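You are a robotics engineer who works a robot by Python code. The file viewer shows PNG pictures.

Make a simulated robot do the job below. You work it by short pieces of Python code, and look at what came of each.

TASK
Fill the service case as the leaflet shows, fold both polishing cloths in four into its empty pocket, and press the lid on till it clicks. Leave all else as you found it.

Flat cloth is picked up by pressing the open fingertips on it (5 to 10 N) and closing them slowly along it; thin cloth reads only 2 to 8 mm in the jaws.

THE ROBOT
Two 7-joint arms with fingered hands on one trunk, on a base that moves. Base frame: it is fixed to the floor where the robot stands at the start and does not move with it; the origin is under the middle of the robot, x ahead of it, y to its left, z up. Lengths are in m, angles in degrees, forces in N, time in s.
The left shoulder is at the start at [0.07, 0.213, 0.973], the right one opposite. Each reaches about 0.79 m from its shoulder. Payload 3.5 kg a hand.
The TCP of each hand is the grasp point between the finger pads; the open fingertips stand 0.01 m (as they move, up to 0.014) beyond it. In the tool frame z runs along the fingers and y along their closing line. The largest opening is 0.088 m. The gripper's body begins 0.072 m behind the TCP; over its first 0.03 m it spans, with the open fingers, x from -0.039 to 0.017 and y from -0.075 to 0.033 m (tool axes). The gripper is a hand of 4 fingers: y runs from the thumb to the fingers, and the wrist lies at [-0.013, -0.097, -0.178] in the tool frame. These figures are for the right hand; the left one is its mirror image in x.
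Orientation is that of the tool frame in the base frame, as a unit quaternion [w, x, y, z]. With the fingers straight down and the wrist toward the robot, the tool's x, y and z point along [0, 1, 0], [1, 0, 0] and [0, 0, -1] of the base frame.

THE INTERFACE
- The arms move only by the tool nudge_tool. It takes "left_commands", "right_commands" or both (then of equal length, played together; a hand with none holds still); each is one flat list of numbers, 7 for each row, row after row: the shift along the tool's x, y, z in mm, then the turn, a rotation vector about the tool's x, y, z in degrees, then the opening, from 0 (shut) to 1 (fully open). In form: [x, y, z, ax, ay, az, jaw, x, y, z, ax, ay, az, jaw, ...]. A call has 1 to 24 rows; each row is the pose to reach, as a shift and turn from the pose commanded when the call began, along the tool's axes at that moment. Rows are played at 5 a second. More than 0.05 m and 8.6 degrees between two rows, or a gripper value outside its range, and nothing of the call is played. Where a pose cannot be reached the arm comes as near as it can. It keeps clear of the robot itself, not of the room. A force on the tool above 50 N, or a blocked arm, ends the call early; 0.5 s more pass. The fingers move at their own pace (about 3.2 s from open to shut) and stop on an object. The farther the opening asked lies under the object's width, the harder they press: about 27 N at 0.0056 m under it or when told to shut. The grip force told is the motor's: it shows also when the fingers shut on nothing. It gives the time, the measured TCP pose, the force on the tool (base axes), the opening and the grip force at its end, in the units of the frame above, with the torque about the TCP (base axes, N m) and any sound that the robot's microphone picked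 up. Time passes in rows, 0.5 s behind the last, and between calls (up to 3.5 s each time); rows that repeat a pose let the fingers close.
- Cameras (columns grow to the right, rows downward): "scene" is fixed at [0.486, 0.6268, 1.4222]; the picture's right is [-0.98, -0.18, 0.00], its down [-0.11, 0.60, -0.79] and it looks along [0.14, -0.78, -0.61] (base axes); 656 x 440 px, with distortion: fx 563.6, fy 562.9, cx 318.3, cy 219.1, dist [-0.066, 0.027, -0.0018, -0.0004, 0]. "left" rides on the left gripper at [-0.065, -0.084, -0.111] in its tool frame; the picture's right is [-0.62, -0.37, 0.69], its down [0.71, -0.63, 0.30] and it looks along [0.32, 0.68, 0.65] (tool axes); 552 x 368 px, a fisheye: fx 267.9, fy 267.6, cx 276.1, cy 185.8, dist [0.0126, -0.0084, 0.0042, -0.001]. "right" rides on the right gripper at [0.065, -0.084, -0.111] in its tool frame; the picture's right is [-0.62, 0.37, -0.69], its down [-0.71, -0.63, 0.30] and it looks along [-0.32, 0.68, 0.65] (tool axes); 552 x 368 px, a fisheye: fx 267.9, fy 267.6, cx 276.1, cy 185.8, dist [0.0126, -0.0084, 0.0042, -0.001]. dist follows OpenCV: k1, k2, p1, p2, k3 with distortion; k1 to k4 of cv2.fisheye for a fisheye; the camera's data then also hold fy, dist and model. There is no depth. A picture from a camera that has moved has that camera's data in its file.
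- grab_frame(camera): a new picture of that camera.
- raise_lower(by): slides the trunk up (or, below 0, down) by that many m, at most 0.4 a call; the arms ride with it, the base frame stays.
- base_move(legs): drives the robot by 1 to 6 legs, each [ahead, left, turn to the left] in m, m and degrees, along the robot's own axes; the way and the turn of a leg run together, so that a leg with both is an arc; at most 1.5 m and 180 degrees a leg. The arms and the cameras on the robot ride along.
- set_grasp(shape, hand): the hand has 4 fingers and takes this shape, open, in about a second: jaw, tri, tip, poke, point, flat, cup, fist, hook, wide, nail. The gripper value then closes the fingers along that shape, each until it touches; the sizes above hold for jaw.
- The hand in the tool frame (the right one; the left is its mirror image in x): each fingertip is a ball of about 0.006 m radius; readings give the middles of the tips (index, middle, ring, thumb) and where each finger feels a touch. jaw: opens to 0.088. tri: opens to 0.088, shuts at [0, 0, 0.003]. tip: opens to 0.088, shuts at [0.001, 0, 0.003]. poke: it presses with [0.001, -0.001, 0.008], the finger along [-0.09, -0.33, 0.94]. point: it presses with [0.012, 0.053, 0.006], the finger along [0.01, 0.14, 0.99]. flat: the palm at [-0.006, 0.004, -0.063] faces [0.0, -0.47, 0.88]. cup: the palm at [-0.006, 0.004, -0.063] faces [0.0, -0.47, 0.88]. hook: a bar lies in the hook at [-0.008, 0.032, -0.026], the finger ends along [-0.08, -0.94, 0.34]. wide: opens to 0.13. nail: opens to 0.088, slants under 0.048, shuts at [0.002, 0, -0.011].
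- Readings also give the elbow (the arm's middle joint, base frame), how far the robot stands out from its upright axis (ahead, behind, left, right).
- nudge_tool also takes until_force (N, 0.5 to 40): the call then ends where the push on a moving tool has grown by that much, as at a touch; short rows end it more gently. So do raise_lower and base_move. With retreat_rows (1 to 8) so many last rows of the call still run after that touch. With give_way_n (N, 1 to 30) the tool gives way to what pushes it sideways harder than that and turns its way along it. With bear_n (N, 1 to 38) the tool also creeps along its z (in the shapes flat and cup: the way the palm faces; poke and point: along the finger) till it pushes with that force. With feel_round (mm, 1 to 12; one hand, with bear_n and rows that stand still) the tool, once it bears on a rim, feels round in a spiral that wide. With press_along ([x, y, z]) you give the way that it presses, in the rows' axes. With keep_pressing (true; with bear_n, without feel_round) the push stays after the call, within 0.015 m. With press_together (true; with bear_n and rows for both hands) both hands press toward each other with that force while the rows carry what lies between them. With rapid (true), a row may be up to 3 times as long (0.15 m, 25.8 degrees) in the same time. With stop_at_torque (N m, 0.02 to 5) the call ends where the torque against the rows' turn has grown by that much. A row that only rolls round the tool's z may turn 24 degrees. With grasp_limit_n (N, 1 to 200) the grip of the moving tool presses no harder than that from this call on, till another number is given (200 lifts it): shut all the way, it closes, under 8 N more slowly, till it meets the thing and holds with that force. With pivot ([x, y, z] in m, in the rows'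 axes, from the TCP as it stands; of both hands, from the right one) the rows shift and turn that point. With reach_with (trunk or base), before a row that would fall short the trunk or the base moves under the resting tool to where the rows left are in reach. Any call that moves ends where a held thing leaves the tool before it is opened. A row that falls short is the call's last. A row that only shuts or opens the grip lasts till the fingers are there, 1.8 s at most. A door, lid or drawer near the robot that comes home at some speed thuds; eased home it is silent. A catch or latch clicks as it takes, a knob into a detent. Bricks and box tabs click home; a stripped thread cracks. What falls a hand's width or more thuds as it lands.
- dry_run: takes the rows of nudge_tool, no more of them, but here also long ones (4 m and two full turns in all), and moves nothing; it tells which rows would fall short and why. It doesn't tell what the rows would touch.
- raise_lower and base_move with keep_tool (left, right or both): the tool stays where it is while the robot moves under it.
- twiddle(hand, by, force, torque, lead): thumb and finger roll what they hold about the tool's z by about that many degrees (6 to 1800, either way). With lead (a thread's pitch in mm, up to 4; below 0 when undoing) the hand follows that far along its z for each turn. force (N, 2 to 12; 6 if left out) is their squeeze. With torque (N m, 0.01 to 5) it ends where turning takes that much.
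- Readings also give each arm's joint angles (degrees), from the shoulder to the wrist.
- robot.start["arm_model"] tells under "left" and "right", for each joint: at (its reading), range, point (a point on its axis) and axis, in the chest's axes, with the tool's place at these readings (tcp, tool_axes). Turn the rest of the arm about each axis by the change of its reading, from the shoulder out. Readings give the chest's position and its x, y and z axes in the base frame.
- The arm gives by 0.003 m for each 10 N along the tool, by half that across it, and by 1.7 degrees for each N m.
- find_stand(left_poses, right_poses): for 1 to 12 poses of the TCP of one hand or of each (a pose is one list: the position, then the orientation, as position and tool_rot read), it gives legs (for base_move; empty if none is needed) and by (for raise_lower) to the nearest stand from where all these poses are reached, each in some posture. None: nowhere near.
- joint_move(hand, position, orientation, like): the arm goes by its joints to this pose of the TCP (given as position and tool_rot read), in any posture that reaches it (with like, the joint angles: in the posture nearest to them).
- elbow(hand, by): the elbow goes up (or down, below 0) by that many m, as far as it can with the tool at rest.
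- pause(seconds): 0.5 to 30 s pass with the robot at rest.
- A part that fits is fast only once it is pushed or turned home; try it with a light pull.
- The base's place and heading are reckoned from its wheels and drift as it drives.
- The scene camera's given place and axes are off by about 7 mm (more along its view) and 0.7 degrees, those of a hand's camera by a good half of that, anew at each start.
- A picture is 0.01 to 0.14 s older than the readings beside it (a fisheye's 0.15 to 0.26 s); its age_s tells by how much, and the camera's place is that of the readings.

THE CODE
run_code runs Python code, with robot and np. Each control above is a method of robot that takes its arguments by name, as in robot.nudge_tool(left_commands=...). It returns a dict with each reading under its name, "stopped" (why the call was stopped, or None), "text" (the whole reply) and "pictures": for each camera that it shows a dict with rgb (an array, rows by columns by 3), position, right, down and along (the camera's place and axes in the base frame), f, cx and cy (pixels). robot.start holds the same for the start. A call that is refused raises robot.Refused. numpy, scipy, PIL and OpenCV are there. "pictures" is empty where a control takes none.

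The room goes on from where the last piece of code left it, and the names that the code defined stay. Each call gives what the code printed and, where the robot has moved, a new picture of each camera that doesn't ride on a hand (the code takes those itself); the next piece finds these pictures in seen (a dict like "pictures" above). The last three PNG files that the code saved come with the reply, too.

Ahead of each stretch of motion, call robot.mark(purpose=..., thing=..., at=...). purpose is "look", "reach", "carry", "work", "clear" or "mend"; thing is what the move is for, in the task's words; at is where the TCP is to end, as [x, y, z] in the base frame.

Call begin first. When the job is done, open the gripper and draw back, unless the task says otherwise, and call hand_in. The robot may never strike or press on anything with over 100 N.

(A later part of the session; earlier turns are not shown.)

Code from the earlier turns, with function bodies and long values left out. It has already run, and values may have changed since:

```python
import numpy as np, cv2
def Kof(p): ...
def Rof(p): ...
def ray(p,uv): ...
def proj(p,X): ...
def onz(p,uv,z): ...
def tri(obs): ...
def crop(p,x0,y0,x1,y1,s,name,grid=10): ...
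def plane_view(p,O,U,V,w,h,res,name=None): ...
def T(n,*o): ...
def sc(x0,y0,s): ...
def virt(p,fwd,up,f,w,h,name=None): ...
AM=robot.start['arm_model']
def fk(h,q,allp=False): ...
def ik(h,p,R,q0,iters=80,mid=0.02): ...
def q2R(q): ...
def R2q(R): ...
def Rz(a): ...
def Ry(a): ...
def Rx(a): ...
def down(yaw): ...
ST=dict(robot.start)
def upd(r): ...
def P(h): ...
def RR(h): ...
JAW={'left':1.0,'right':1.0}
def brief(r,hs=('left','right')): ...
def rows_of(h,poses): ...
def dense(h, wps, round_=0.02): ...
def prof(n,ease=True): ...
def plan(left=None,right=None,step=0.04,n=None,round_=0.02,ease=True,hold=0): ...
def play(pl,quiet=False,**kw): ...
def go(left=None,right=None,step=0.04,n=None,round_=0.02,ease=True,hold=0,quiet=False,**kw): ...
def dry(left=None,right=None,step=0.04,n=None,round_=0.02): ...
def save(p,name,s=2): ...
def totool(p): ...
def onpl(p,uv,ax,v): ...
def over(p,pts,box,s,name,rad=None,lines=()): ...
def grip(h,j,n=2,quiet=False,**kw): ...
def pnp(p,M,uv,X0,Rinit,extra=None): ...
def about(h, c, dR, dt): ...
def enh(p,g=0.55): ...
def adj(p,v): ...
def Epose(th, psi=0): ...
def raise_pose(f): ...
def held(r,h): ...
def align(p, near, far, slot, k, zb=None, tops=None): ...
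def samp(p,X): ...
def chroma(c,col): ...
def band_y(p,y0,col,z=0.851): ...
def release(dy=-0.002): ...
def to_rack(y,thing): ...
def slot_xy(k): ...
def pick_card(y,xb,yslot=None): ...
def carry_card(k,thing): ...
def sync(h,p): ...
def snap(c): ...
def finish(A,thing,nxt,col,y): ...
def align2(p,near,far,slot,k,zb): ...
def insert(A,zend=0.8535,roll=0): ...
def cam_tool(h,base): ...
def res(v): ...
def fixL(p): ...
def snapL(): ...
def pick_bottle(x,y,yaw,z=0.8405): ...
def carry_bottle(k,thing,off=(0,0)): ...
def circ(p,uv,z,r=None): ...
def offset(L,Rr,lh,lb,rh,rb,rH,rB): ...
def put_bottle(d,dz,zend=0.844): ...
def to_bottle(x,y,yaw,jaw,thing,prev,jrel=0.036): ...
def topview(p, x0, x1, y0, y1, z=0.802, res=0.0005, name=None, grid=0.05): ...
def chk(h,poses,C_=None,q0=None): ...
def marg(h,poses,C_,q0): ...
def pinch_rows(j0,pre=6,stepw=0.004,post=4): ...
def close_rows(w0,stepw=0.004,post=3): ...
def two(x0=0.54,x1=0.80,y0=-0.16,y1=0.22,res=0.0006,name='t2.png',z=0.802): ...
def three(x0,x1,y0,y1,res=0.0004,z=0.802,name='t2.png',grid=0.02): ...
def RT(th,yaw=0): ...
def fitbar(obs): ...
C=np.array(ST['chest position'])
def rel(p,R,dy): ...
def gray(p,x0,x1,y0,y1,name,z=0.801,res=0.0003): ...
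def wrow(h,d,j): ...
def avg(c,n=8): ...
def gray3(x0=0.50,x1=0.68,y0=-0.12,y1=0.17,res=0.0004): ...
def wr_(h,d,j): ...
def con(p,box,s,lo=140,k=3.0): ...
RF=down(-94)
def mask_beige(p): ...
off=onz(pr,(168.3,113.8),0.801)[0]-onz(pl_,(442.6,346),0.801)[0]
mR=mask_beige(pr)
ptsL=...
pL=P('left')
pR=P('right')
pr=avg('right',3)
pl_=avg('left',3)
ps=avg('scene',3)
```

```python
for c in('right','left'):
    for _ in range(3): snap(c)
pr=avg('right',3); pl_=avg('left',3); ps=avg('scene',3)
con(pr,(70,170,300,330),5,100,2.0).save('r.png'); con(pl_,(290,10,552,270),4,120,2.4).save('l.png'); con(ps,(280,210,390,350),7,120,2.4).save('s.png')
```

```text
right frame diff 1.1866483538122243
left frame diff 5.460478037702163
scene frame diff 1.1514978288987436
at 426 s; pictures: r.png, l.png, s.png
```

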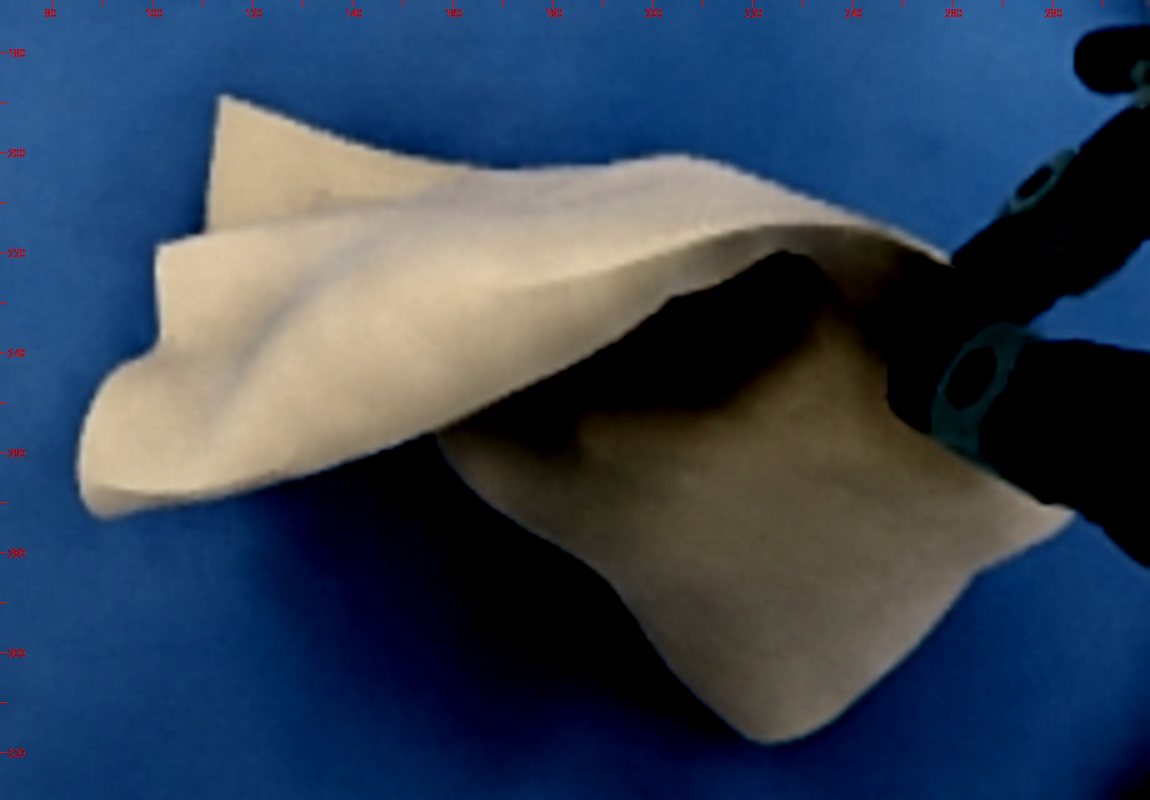

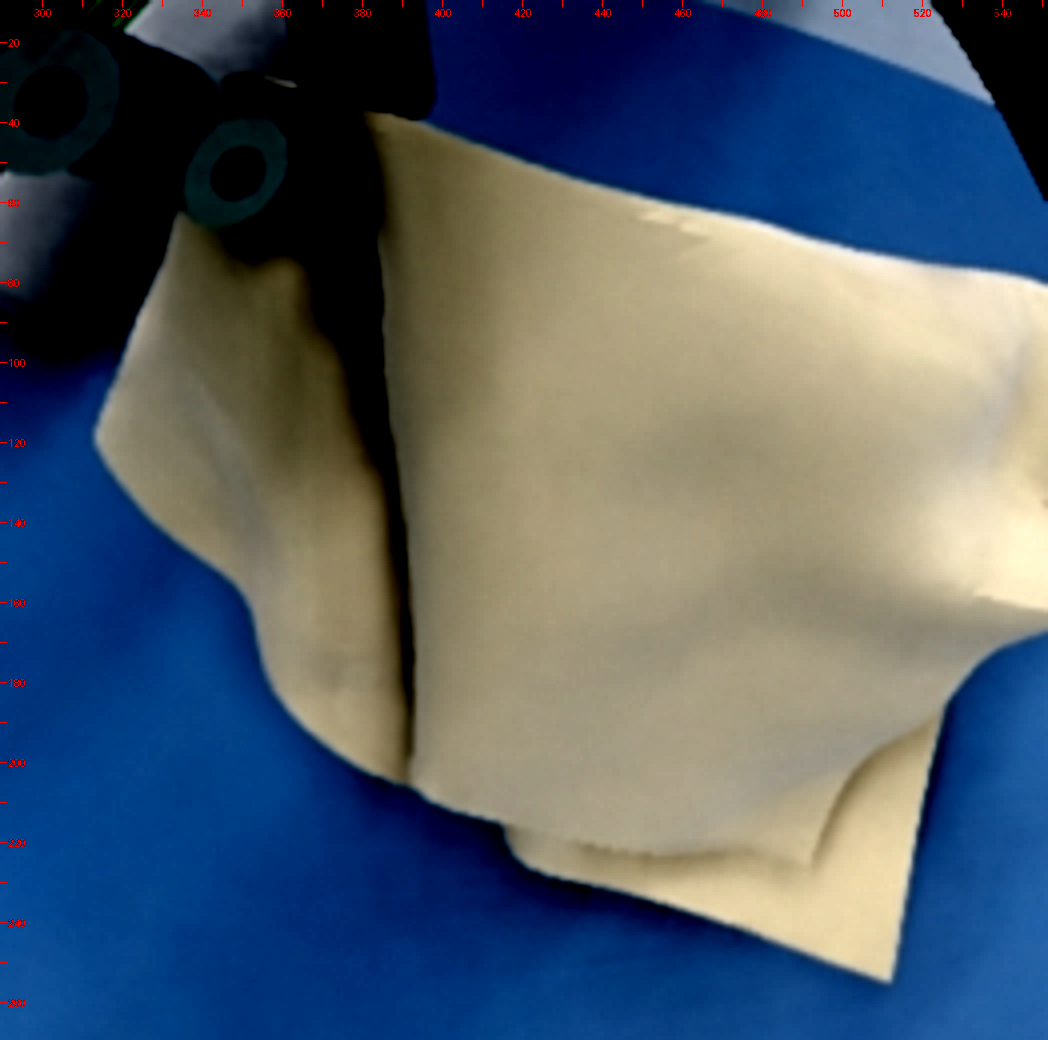

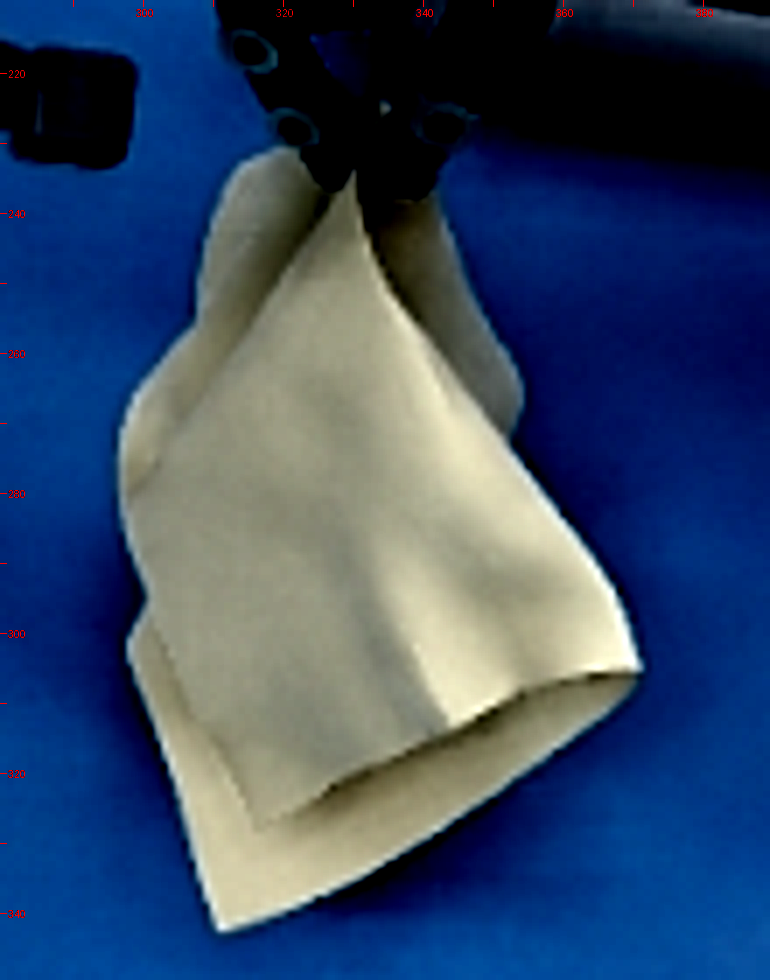

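```python
robot.mark(purpose='mend',thing='beige polishing cloth',at=[0.515,0.028,0.822])
pL=P('left'); pR=P('right')
r=go(right=[((0.552,0.027,0.895),None,0),((0.53,0.028,0.85),None,0),((0.515,0.028,0.822),None,0)],n=14,round_=0.02)
for c in('right','left'):
    for _ in range(3): snap(c)
pr=avg('right',3); pl_=avg('left',3); ps=avg('scene',3); save(pr,'r.png'); save(pl_,'l.png'); crop(ps,240,210,410,380,5,'s.png')
```

```text
t 428.8 stopped: None
right [0.5159 0.0287 0.8224] ypr [-3.9  0.2  0.1] F [0.3, -0.2, 2.2] T [0.0, 0.09, 0.0] w 0.0056 g 8.5 q [116.0, -14.3, 49.6, 111.5, 59.6, 22.1, 36.6]
   right joints allow a turn about the tool's z of : [20.0, -190.0]
right frame diff 1.6000331469229154
left frame diff 6.451720358118043
scene frame diff 1.1533016906873614
at 429 s; pictures: scene, r.png, l.png, s.png
```

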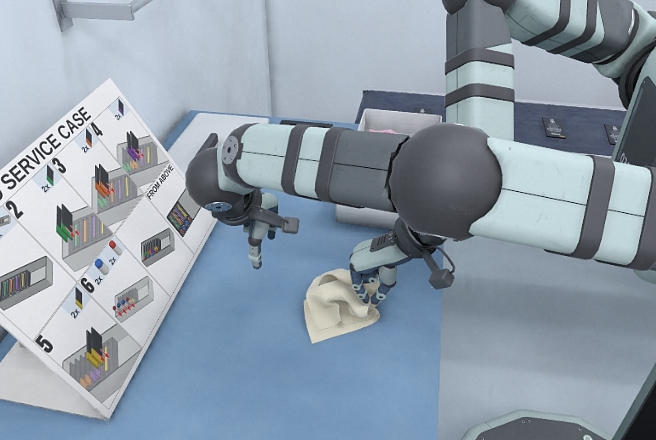

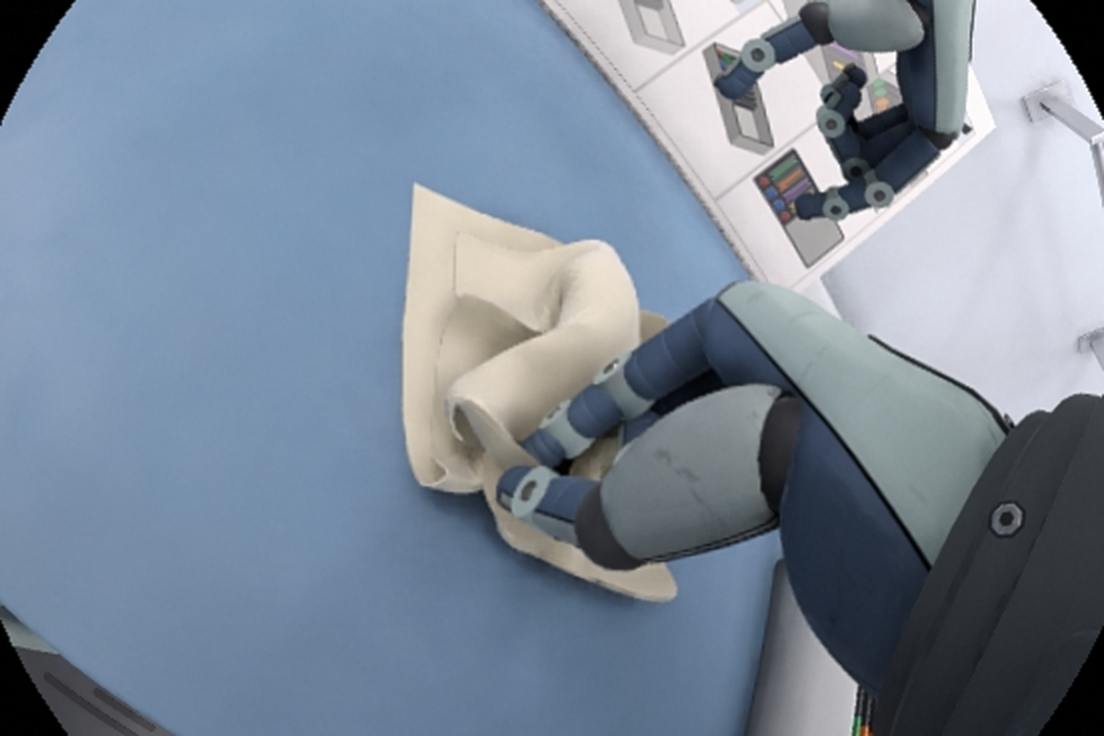

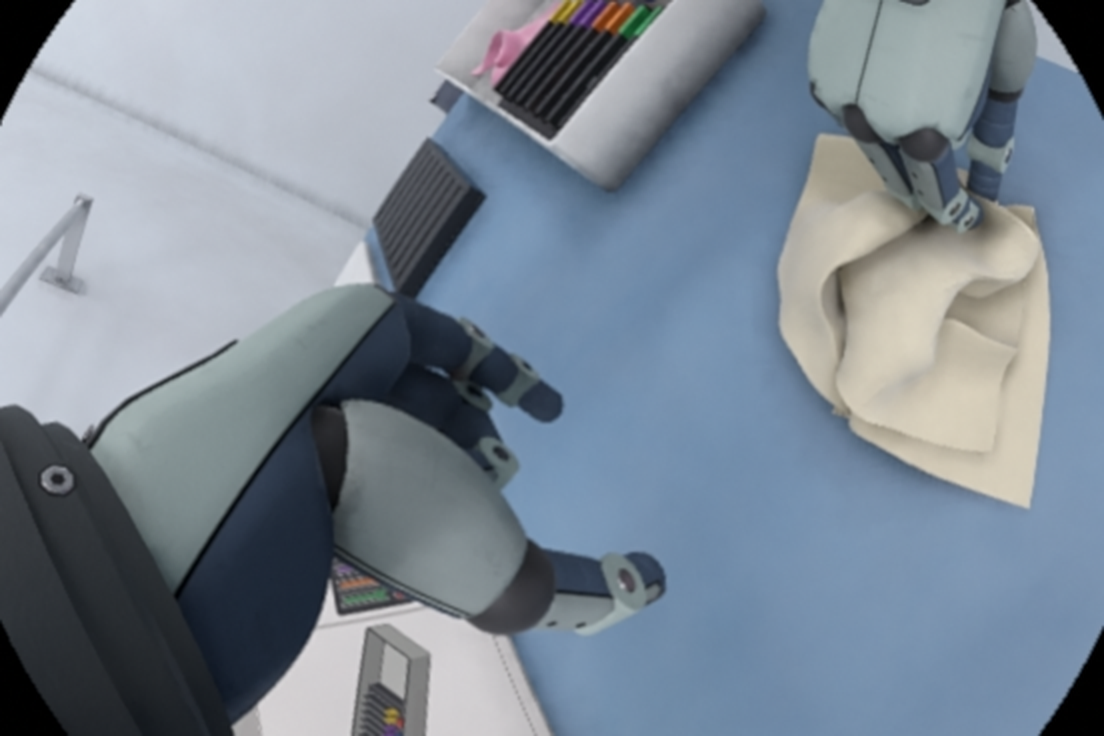

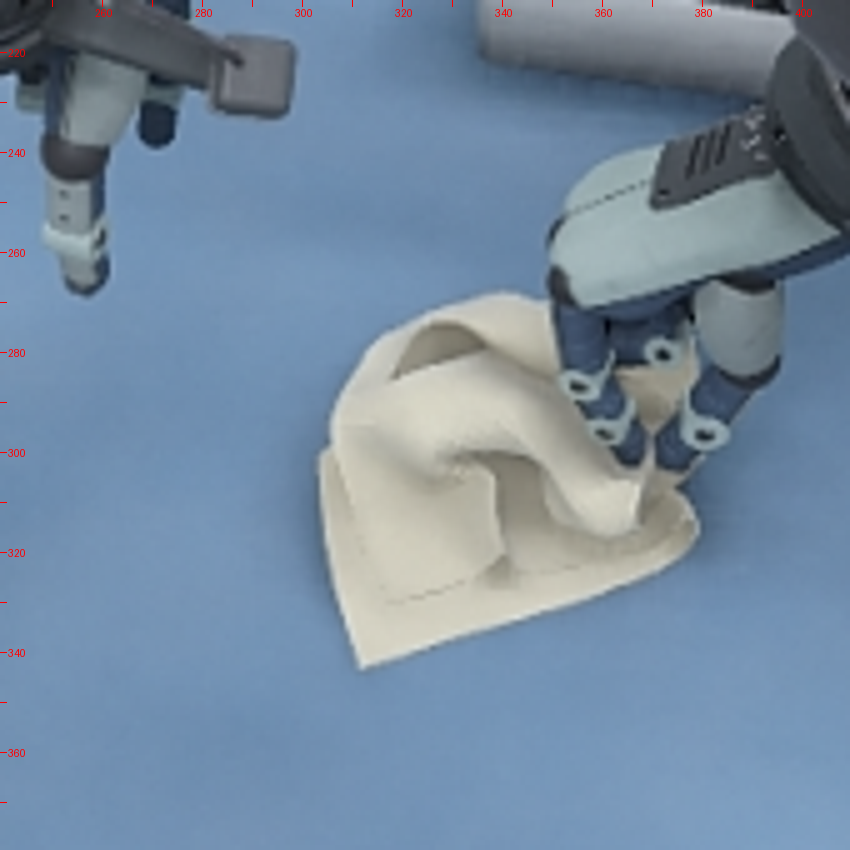

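```python
ps=snap('scene'); pl_=snap('left'); pr=snap('right')
ps=snap('scene'); pl_=snap('left'); pr=snap('right')
print(P('left'),P('right'),JAW)
crop(ps,220,220,520,440,3,'a.png')
save(pl_,'b.png'); save(pr,'c.png')
```

```text
[0.6745 0.0243 0.8969] [0.5151 0.0282 0.8223] {'left': 0.6, 'right': 0.0}
at 429 s; pictures: a.png, b.png, c.png
```

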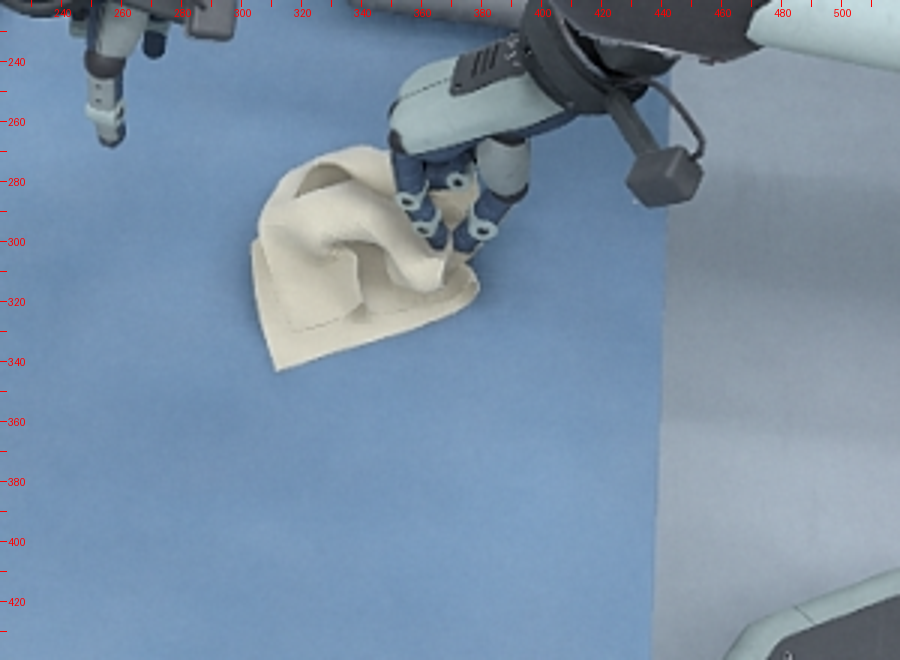

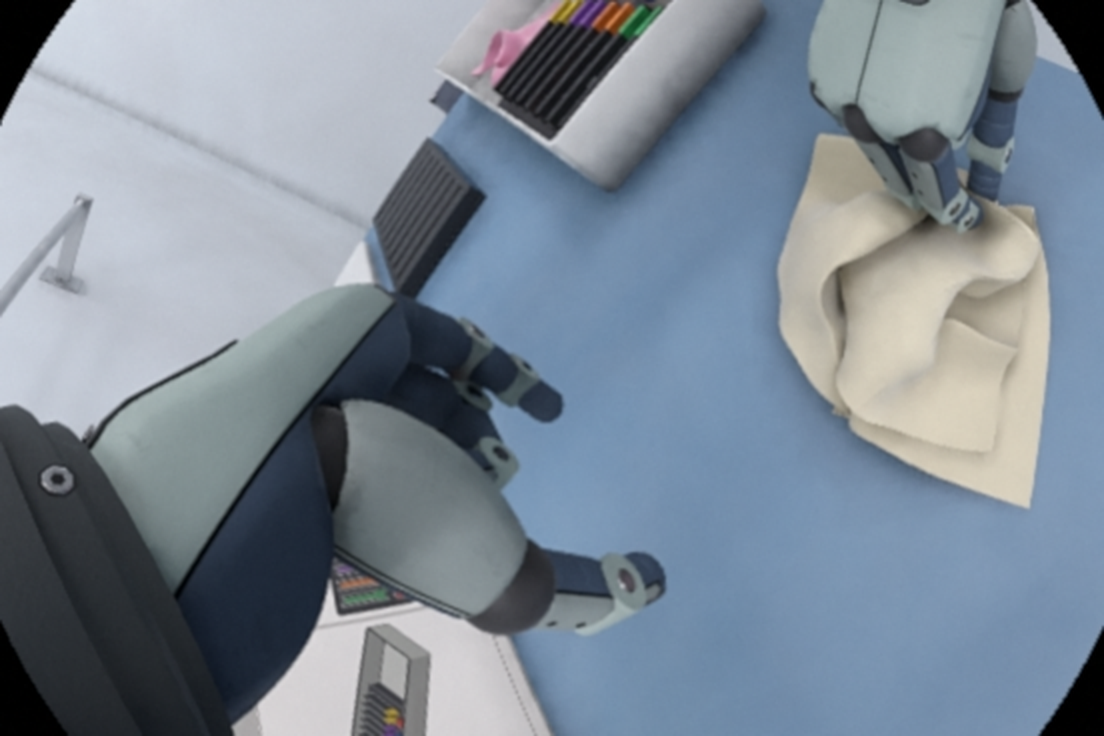

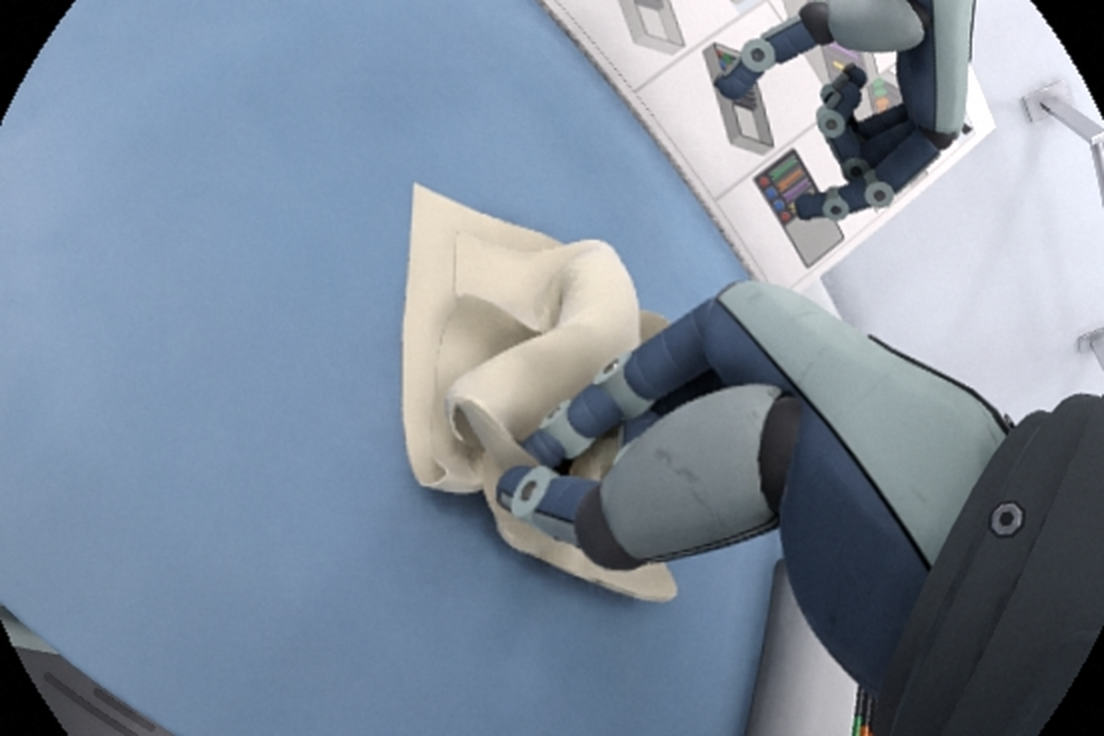

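```python
ps=avg('scene',8); pl_=avg('left',8); pr=avg('right',8)
crop(ps,295,260,395,350,9,'a.png')
crop(pl_,380,55,535,265,5,'b.png')
crop(pr,190,80,350,310,4,'c.png')
```

```text
scene frame diff 1.1507852919438286
left frame diff 7.338157687460617
right frame diff 2.0819861242386053
at 429 s; pictures: a.png, b.png, c.png
```

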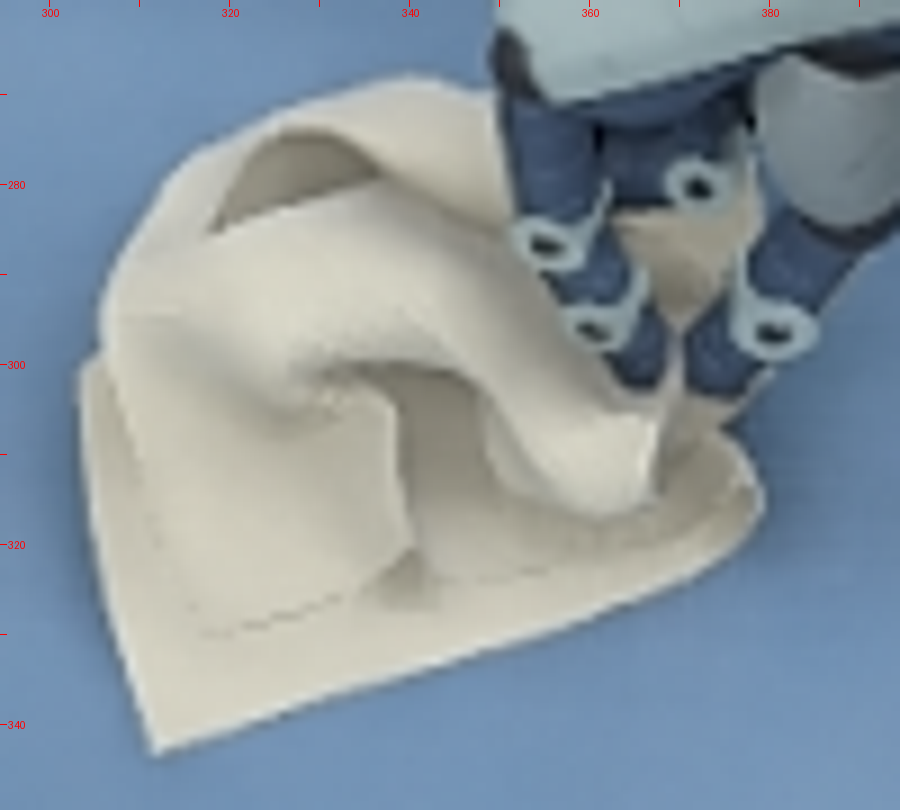

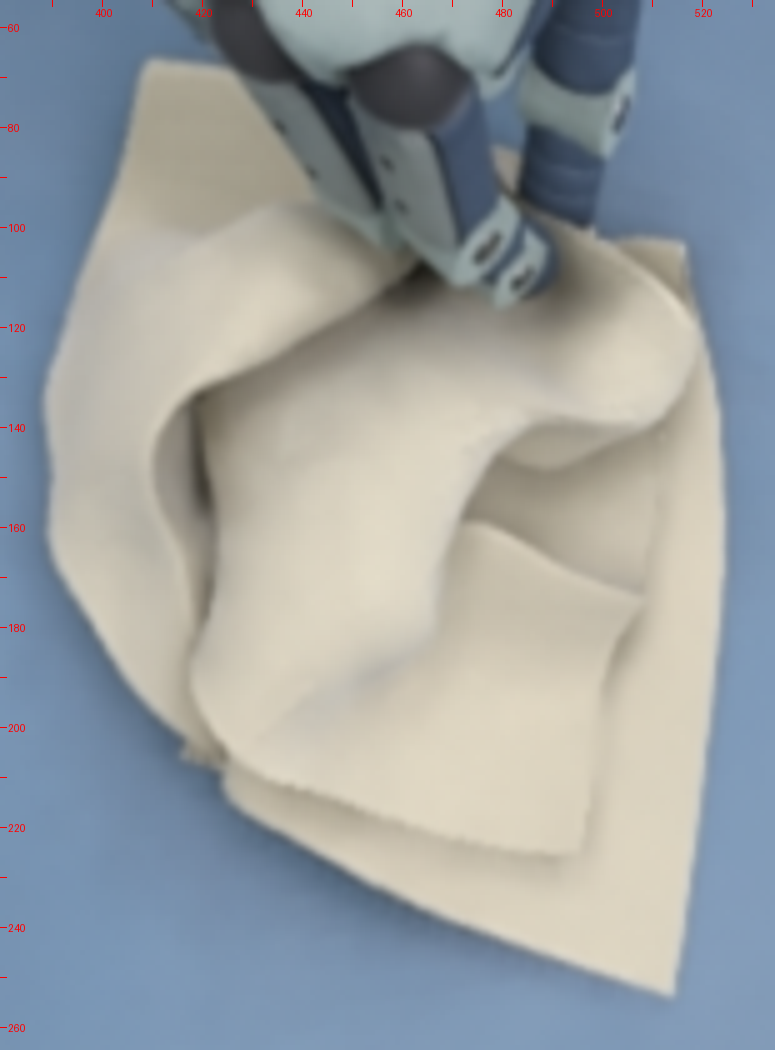

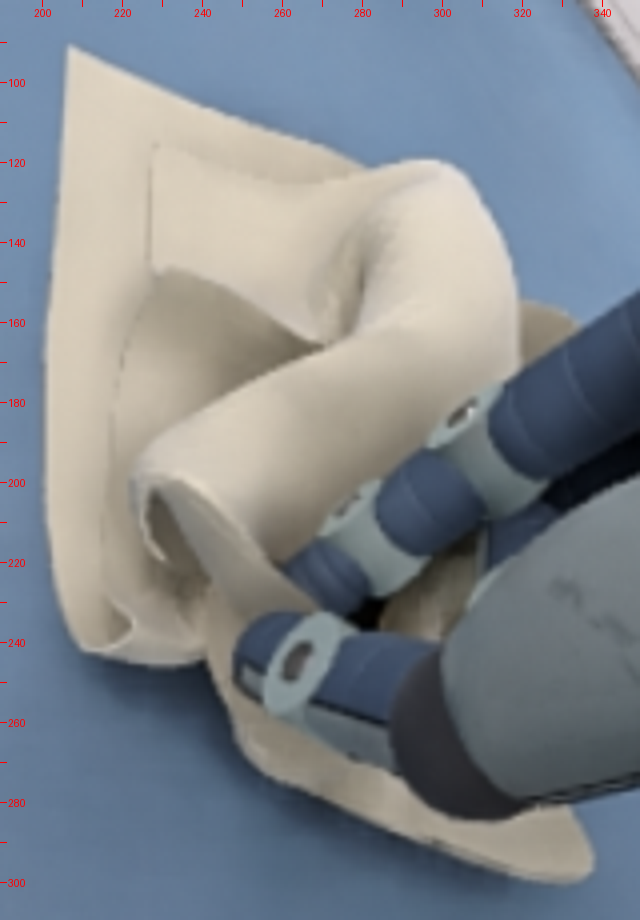

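```python
F={'A':((311.5,343.3),(514.5,253.5),(206.7,90.7)),
'B':((316.7,330.2),(495.5,225),(228.2,115.5)),
'ridge':((340.5,320.3),(508.5,174),(228,147.5)),
'ridge_in':((337.5,304.5),(475,158.5),(262,162)),
'M':((379,314),(516.5,103),(211,242))}
for k,(s,l,r) in F.items():
    X,e=tri([(pl_,l),(pr,r)]); print(k,X.round(4),e,'scene',onz(ps,s,X[2]).round(4), 'z.803',onz(pl_,l,0.803).round(4),onz(pr,r,0.803).round(4))
three(0.48,0.64,-0.05,0.14,res=0.0004,z=0.805)
```

```text
A [0.5907 0.1103 0.7969] [array([0.5, 0.4]), array([0.4, 0.4])] scene [[0.5883 0.1137 0.7969]] z.803 [[0.5915 0.1097 0.803 ]] [[0.5838 0.1102 0.803 ]]
B [0.5859 0.0856 0.7998] [array([0.4, 0.4]), array([0.4, 0.4])] scene [[0.585  0.0909 0.7998]] z.803 [[0.5864 0.0855 0.803 ]] [[0.5823 0.0863 0.803 ]]
ridge [0.5534 0.0725 0.8101] [array([0.7, 0.6]), array([0.8, 0.7])] scene [[0.5529 0.0752 0.8101]] z.803 [[0.5511 0.0706 0.803 ]] [[0.5601 0.0717 0.803 ]]
ridge_in [0.5612 0.048  0.816 ] [array([2.1, 2.1]), array([2.7, 1.9])] scene [[0.5612 0.0505 0.816 ]] z.803 [[0.5571 0.0415 0.803 ]] [[0.5744 0.045  0.803 ]]
M [0.4979 0.0476 0.806 ] [array([1. , 0.9]), array([1.6, 1.1])] scene [[0.4992 0.0493 0.806 ]] z.803 [[0.4957 0.0455 0.803 ]] [[0.4992 0.0476 0.803 ]]
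at 429 s; pictures: t2.png
```

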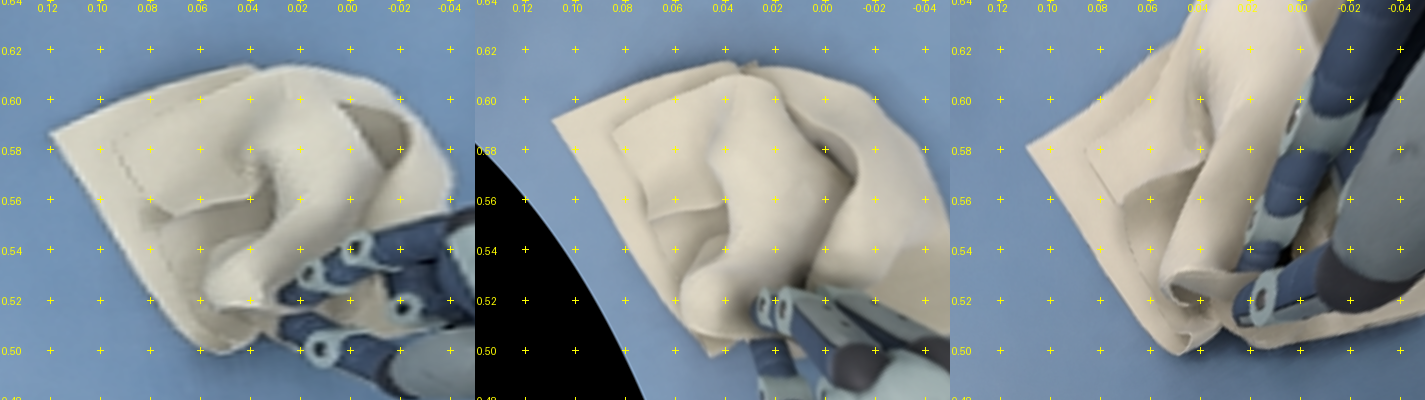

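```python
print(C, ST['left_joint angles'],ST['right_joint angles']); print(AM['left']['range'],AM['right']['range'])
print('left on B')
chk('left',[((0.62,0.05,0.88),down(-120)),((0.58,0.06,0.86),down(-145)),((0.56,0.062,0.812),down(-163)),((0.56,0.062,0.812),down(-175))])
print('right on B')
chk('right',[((0.53,0.04,0.86),down(5)),((0.56,0.062,0.812),down(17)),((0.56,0.0,0.88),down(-10)),((0.6,-0.05,0.95),down(-40)),((0.64,-0.06,1.05),down(-70)),((0.64,-0.06,1.05),down(-90)),((0.54,-0.06,0.93),down(-90)),((0.65,-0.06,0.82),down(-90))])
print('right on A')
chk('right',[((0.53,0.04,0.86),down(30)),((0.58,0.08,0.812),down(72)),((0.58,0.08,0.812),down(117)),((0.58,0.08,0.812),down(150))])
```

```text
[0.0884 0.0129 1.129 ] [103.4, 8.4, 52.4, 54.6, 25.1, -51.0, -106.6] [116.0, -14.3, 49.6, 111.5, 59.6, 22.1, 36.6]
[[-66.0, 170.0], [-23.0, 147.0], [-147.0, 147.0], [2.0, 144.0], [-84.0, 84.0], [-115.0, 115.0], [-172.0, 172.0]] [[-66.0, 170.0], [-23.0, 147.0], [-147.0, 147.0], [2.0, 144.0], [-84.0, 84.0], [-115.0, 115.0], [-172.0, 172.0]]
left on B
left [0.62 0.05 0.88] err 0.0000 0.0 [ 108.    5.   29.   60.  -11.  -65. -102.] margin 28.0
left [0.58 0.06 0.86] err 0.0000 0.0 [ 105.   -2.   15.   57.  -39.  -73. -101.] margin 21.0
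left [0.56  0.062 0.812] err 0.0000 0.0 [  97.   -8.    8.   49.  -49.  -78. -107.] margin 15.0
left [0.56  0.062 0.812] err 0.0000 0.0 [  95.  -10.    8.   43.  -51.  -86. -113.] margin 13.0
right on B
right [0.53 0.04 0.86] err 0.0000 0.0 [116.  -5.  57. 112.  60.  23.  19.] margin 18.0
right [0.56  0.062 0.812] err 0.0000 0.0 [100.   2.  61. 100.  53.  31. -12.] margin 25.0
right [0.56 0.   0.88] err 0.0000 0.0 [121.  -5.  52. 109.  61.  14.  30.] margin 18.0
right [ 0.6  -0.05  0.95] err 0.0000 0.0 [132. -10.  45.  97.  65. -12.  44.] margin 13.0
right [ 0.64 -0.06  1.05] err 0.0362 6.4 [134. -22.  21.  59.  73. -56.  38.] margin 1.0
right [ 0.64 -0.06  1.05] err 0.0878 16.0 [134. -22.  -4.  61.  38. -81.  76.] margin 1.0
right [ 0.54 -0.06  0.93] err 0.0024 0.6 [130. -22.  38.  86.  72. -46.  81.] margin 1.0
right [ 0.65 -0.06  0.82] err 0.1079 13.1 [ 95. -22.  -2.  41.  61. -61.  71.] margin 1.0
right on A
right [0.53 0.04 0.86] err 0.0000 0.0 [110.  11.  60. 115.  45.  27. -22.] margin 29.0
right [0.58  0.08  0.812] err 0.0000 0.0 [ 98.  10.  56.  86.  21.  -5. -80.] margin 33.0
right [0.58  0.08  0.812] err 0.0000 0.0 [  99.   -4.   38.   61.    2.  -50. -104.] margin 19.0
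right [0.58  0.08  0.812] err 0.0000 0.0 [  86.  -18.   26.   25.  -15.  -85. -113.] margin 5.0
at 429 s; pictures: none, as the robot has not moved
```

```python
robot.mark(purpose='mend',thing='beige polishing cloth',at=[0.556,0.058,0.85])
r=go(right=[((0.523,-0.008,0.822),down(0),0.0)],step=0.02)
r=grip('right',0.3,n=2,quiet=True)
r=go(right=[((0.525,-0.005,0.865),down(5),0.34),((0.556,0.058,0.858),down(17),0.36)],step=0.03,hold=1)
robot.pause(seconds=0.5) if False else None
ps=snap('scene'); pl_=snap('left'); pr=snap('right')
ps=avg('scene',4); pl_=avg('left',4); pr=avg('right',4)
three(0.48,0.64,-0.07,0.14,res=0.0004,z=0.805)
save(pl_,'b.png'); save(pr,'c.png')
```

```text
t 429.7 stopped: None
right [ 0.5232 -0.0074  0.8219] ypr [-0.2  0.1  0.1] F [0.1, 0.1, 1.2] T [-0.01, 0.08, -0.01] w 0.0056 g 8.9 q [117.2, -7.2, 45.4, 117.0, 53.5, 27.4, 28.8]
   right joints allow a turn about the tool's z of : [60.0, -190.0]
t 432.4 stopped: None
right [0.5559 0.0584 0.858 ] ypr [17.2 -0.  -0.2] F [0.1, 0.0, 1.1] T [-0.03, 0.06, 0.0] w 0.0311 g 0.0 q [120.2, -5.9, 49.1, 107.1, 41.9, 19.7, 1.8]
   right joints allow a turn about the tool's z of : [40.0, -130.0]
scene frame diff 1.1541308665927568
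left frame diff 10.931510580760344
right frame diff 10.568482855492544
at 432 s; pictures: scene, t2.png, b.png, c.png
```

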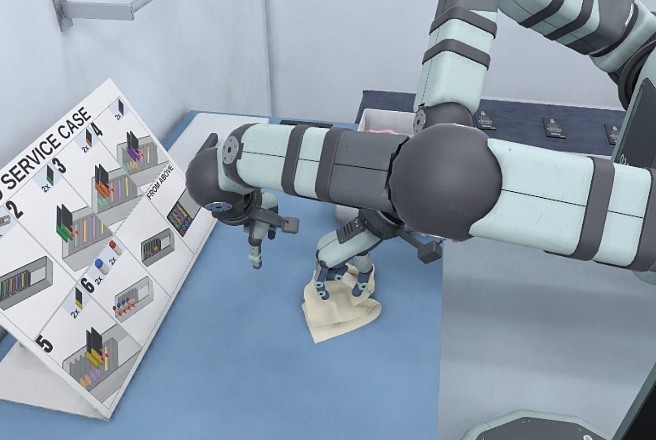

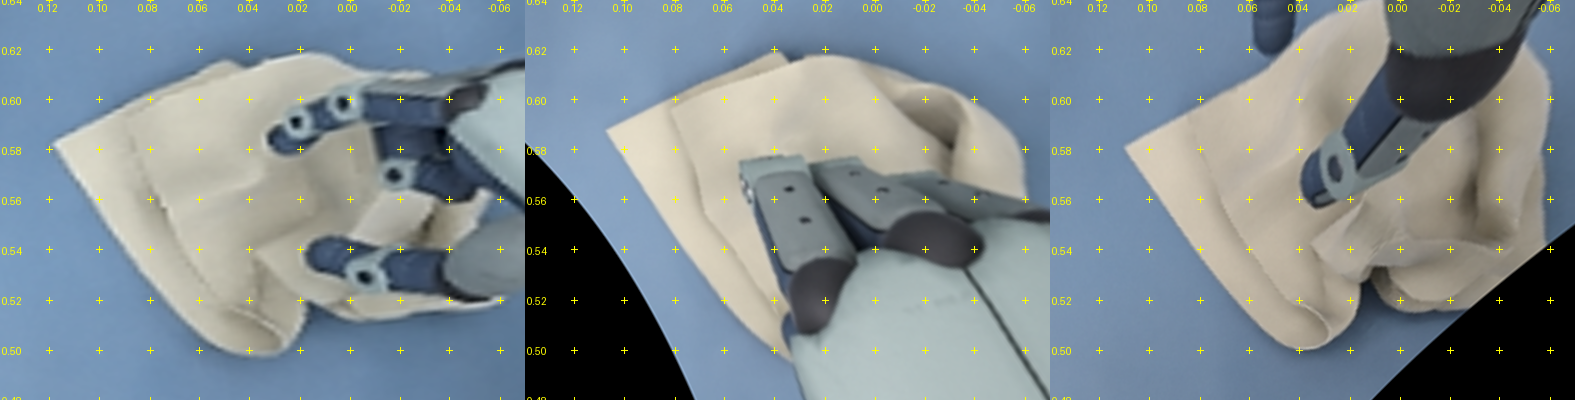

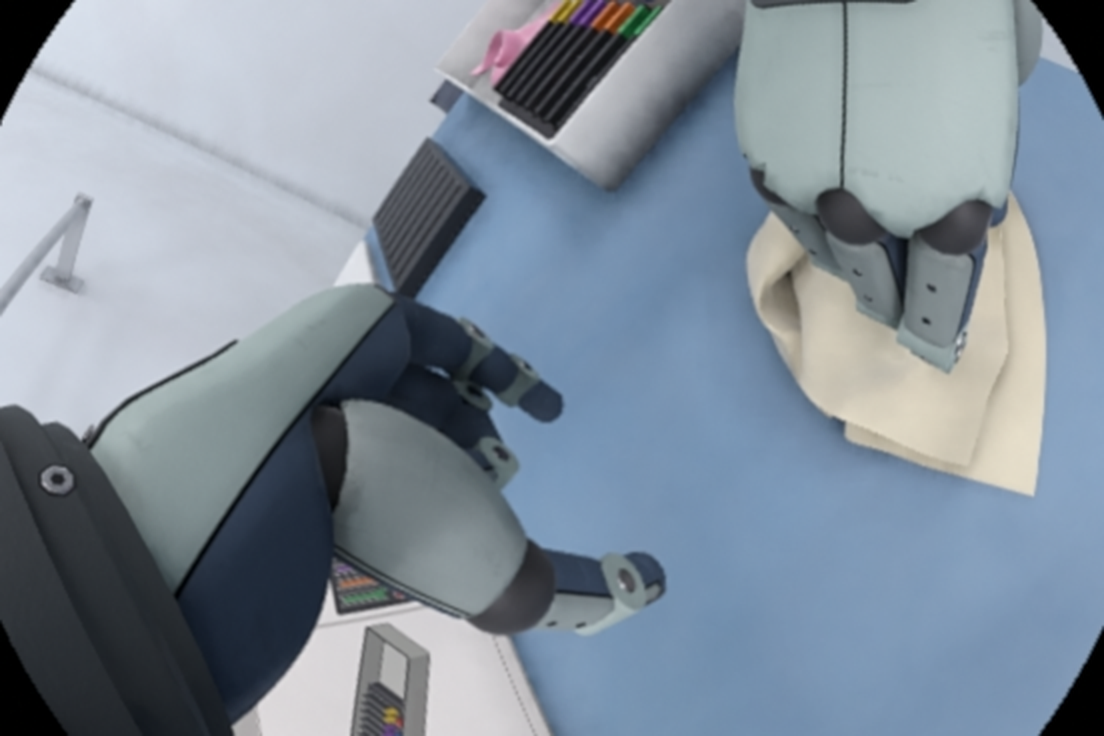

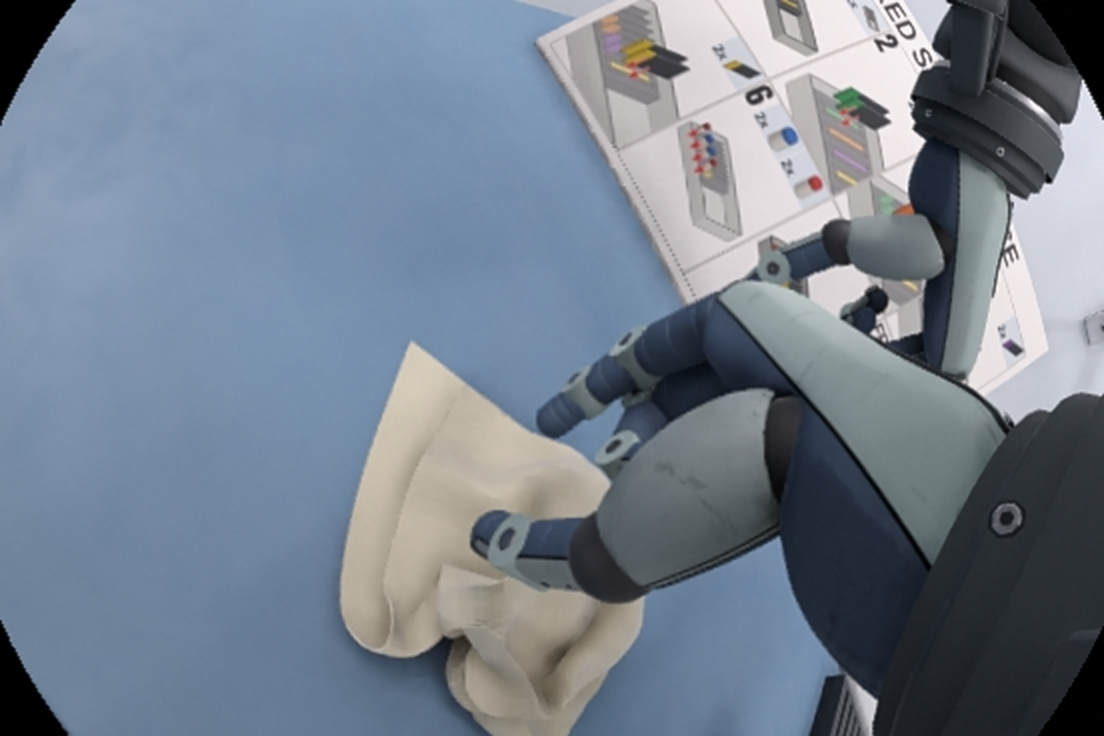

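```python
ps=avg('scene',4); pl_=avg('left',6); pr=avg('right',6)
crop(pl_,400,130,540,260,6,'b.png'); crop(pr,160,160,310,340,5,'c.png'); crop(ps,295,260,395,350,9,'a.png')
print(ST['right_fingertips'])
```

```text
scene frame diff 1.1508314855875832
left frame diff 7.672350871665617
right frame diff 1.1594104442344046
[[-0.0003, 0.0221, 0.0045], [-0.0068, -0.0028, -0.0395], [-0.0219, -0.0065, -0.0467], [0.0002, -0.0223, 0.0022]]
at 432 s; pictures: b.png, c.png, a.png
```

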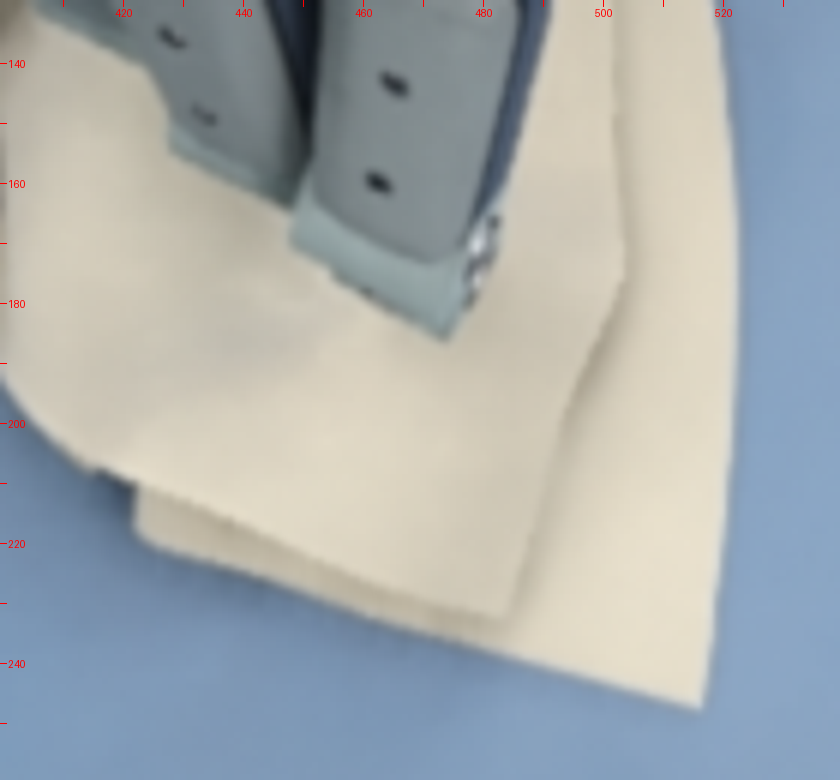

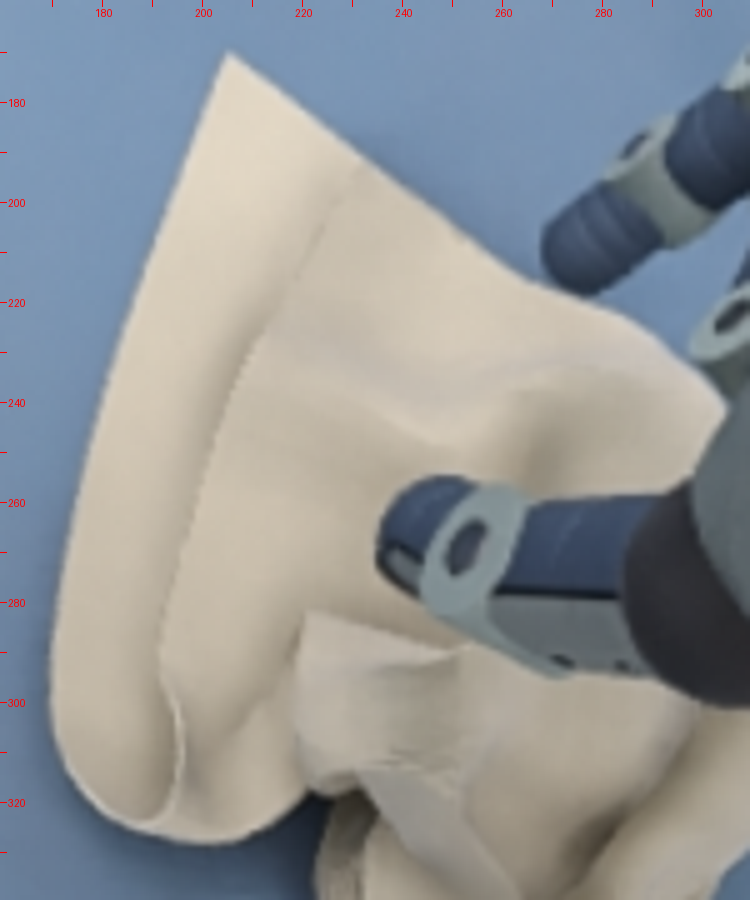

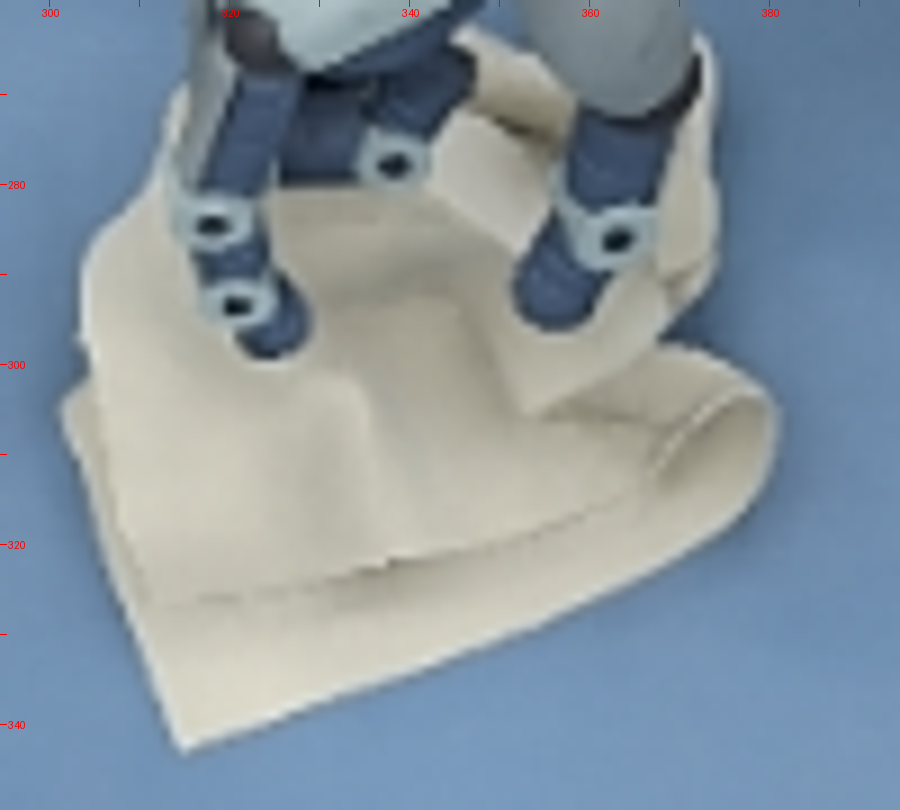

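```python
B,e=tri([(pl_,(484,232)),(pr,(232,192))]); print(B,e,onz(pr,(232,192),0.805),onz(ps,(310.5,327),0.805))
A,e=tri([(pl_,(516.5,247.5)),(pr,(205.3,170))]); print(A,e,onz(pr,(205.3,170),0.802),onz(pl_,(516.5,247.5),0.802))
yaw=64; u=np.array([np.cos(np.radians(yaw)),np.sin(np.radians(yaw)),0])
Bp=np.array([0.594,0.081,0]); w0=0.042
cB=Bp-u*(0.016+(w0+0.012)/2); print(cB, 'thumb',cB-u*0.027,'finger',cB+u*0.027)
```

```text
[0.5956 0.0836 0.8034] [array([1.7, 1.4]), array([1.2, 1.7])] [[0.5939 0.0853 0.805 ]] [[0.5941 0.091  0.805 ]]
[0.5867 0.1095 0.7981] [array([1.6, 1.3]), array([1. , 1.6])] [[0.5836 0.1107 0.802 ]] [[0.5875 0.1079 0.802 ]]
[0.5752 0.0424 0.    ] thumb [0.5633 0.0181 0.    ] finger [0.587  0.0666 0.    ]
at 432 s; pictures: none, as the robot has not moved
```

```python
yaw=65; u=np.array([np.cos(np.radians(yaw)),np.sin(np.radians(yaw)),0]); w0=0.042
cB=np.array([0.595,0.085,0])-u*0.043
robot.mark(purpose='mend',thing='beige polishing cloth, upper corner',at=[cB[0],cB[1],0.812])
r=go(right=[((cB[0],cB[1],0.842),down(yaw),w0/0.088),((cB[0],cB[1],0.817),down(yaw),w0/0.088)],step=0.03,round_=0.01)
r=grip('right',w0/0.088,n=7,bear_n=8,grasp_limit_n=8.5)
pr=snap('right'); pr=snap('right'); crop(pr,160,120,360,320,4,'c.png')
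```

```text
t 435.3 stopped: None
right [0.577  0.0466 0.8174] ypr [64.9 -0.2  0.1] F [0.3, 0.1, 1.4] T [-0.08, 0.04, 0.0] w 0.0403 g 0.1 q [111.7, 5.8, 35.8, 95.7, 3.0, -0.7, -62.6]
   right joints allow a turn about the tool's z of : [100.0, -40.0]
t 437.2 stopped: None
right [0.5777 0.0472 0.8128] ypr [64.9 -0.2 -0.2] F [0.0, -0.3, 8.3] T [-0.25, 0.1, -0.01] w 0.0429 g 0.1 q [110.9, 5.3, 35.6, 94.9, 2.9, -0.7, -62.6]
   left_mean force : [0.28, 0.24, 0.03]
   right_mean force : [-0.05, -0.21, 5.34]
   right joints allow a turn about the tool's z of : [100.0, -40.0]
[[[-0.0001, 0.027, 0.003], [-0.0068, -0.0028, -0.0395], [-0.0219, -0.0065, -0.0467], [-0.0001, -0.0279, 0.0023]]]
at 437 s; pictures: scene, c.png
```

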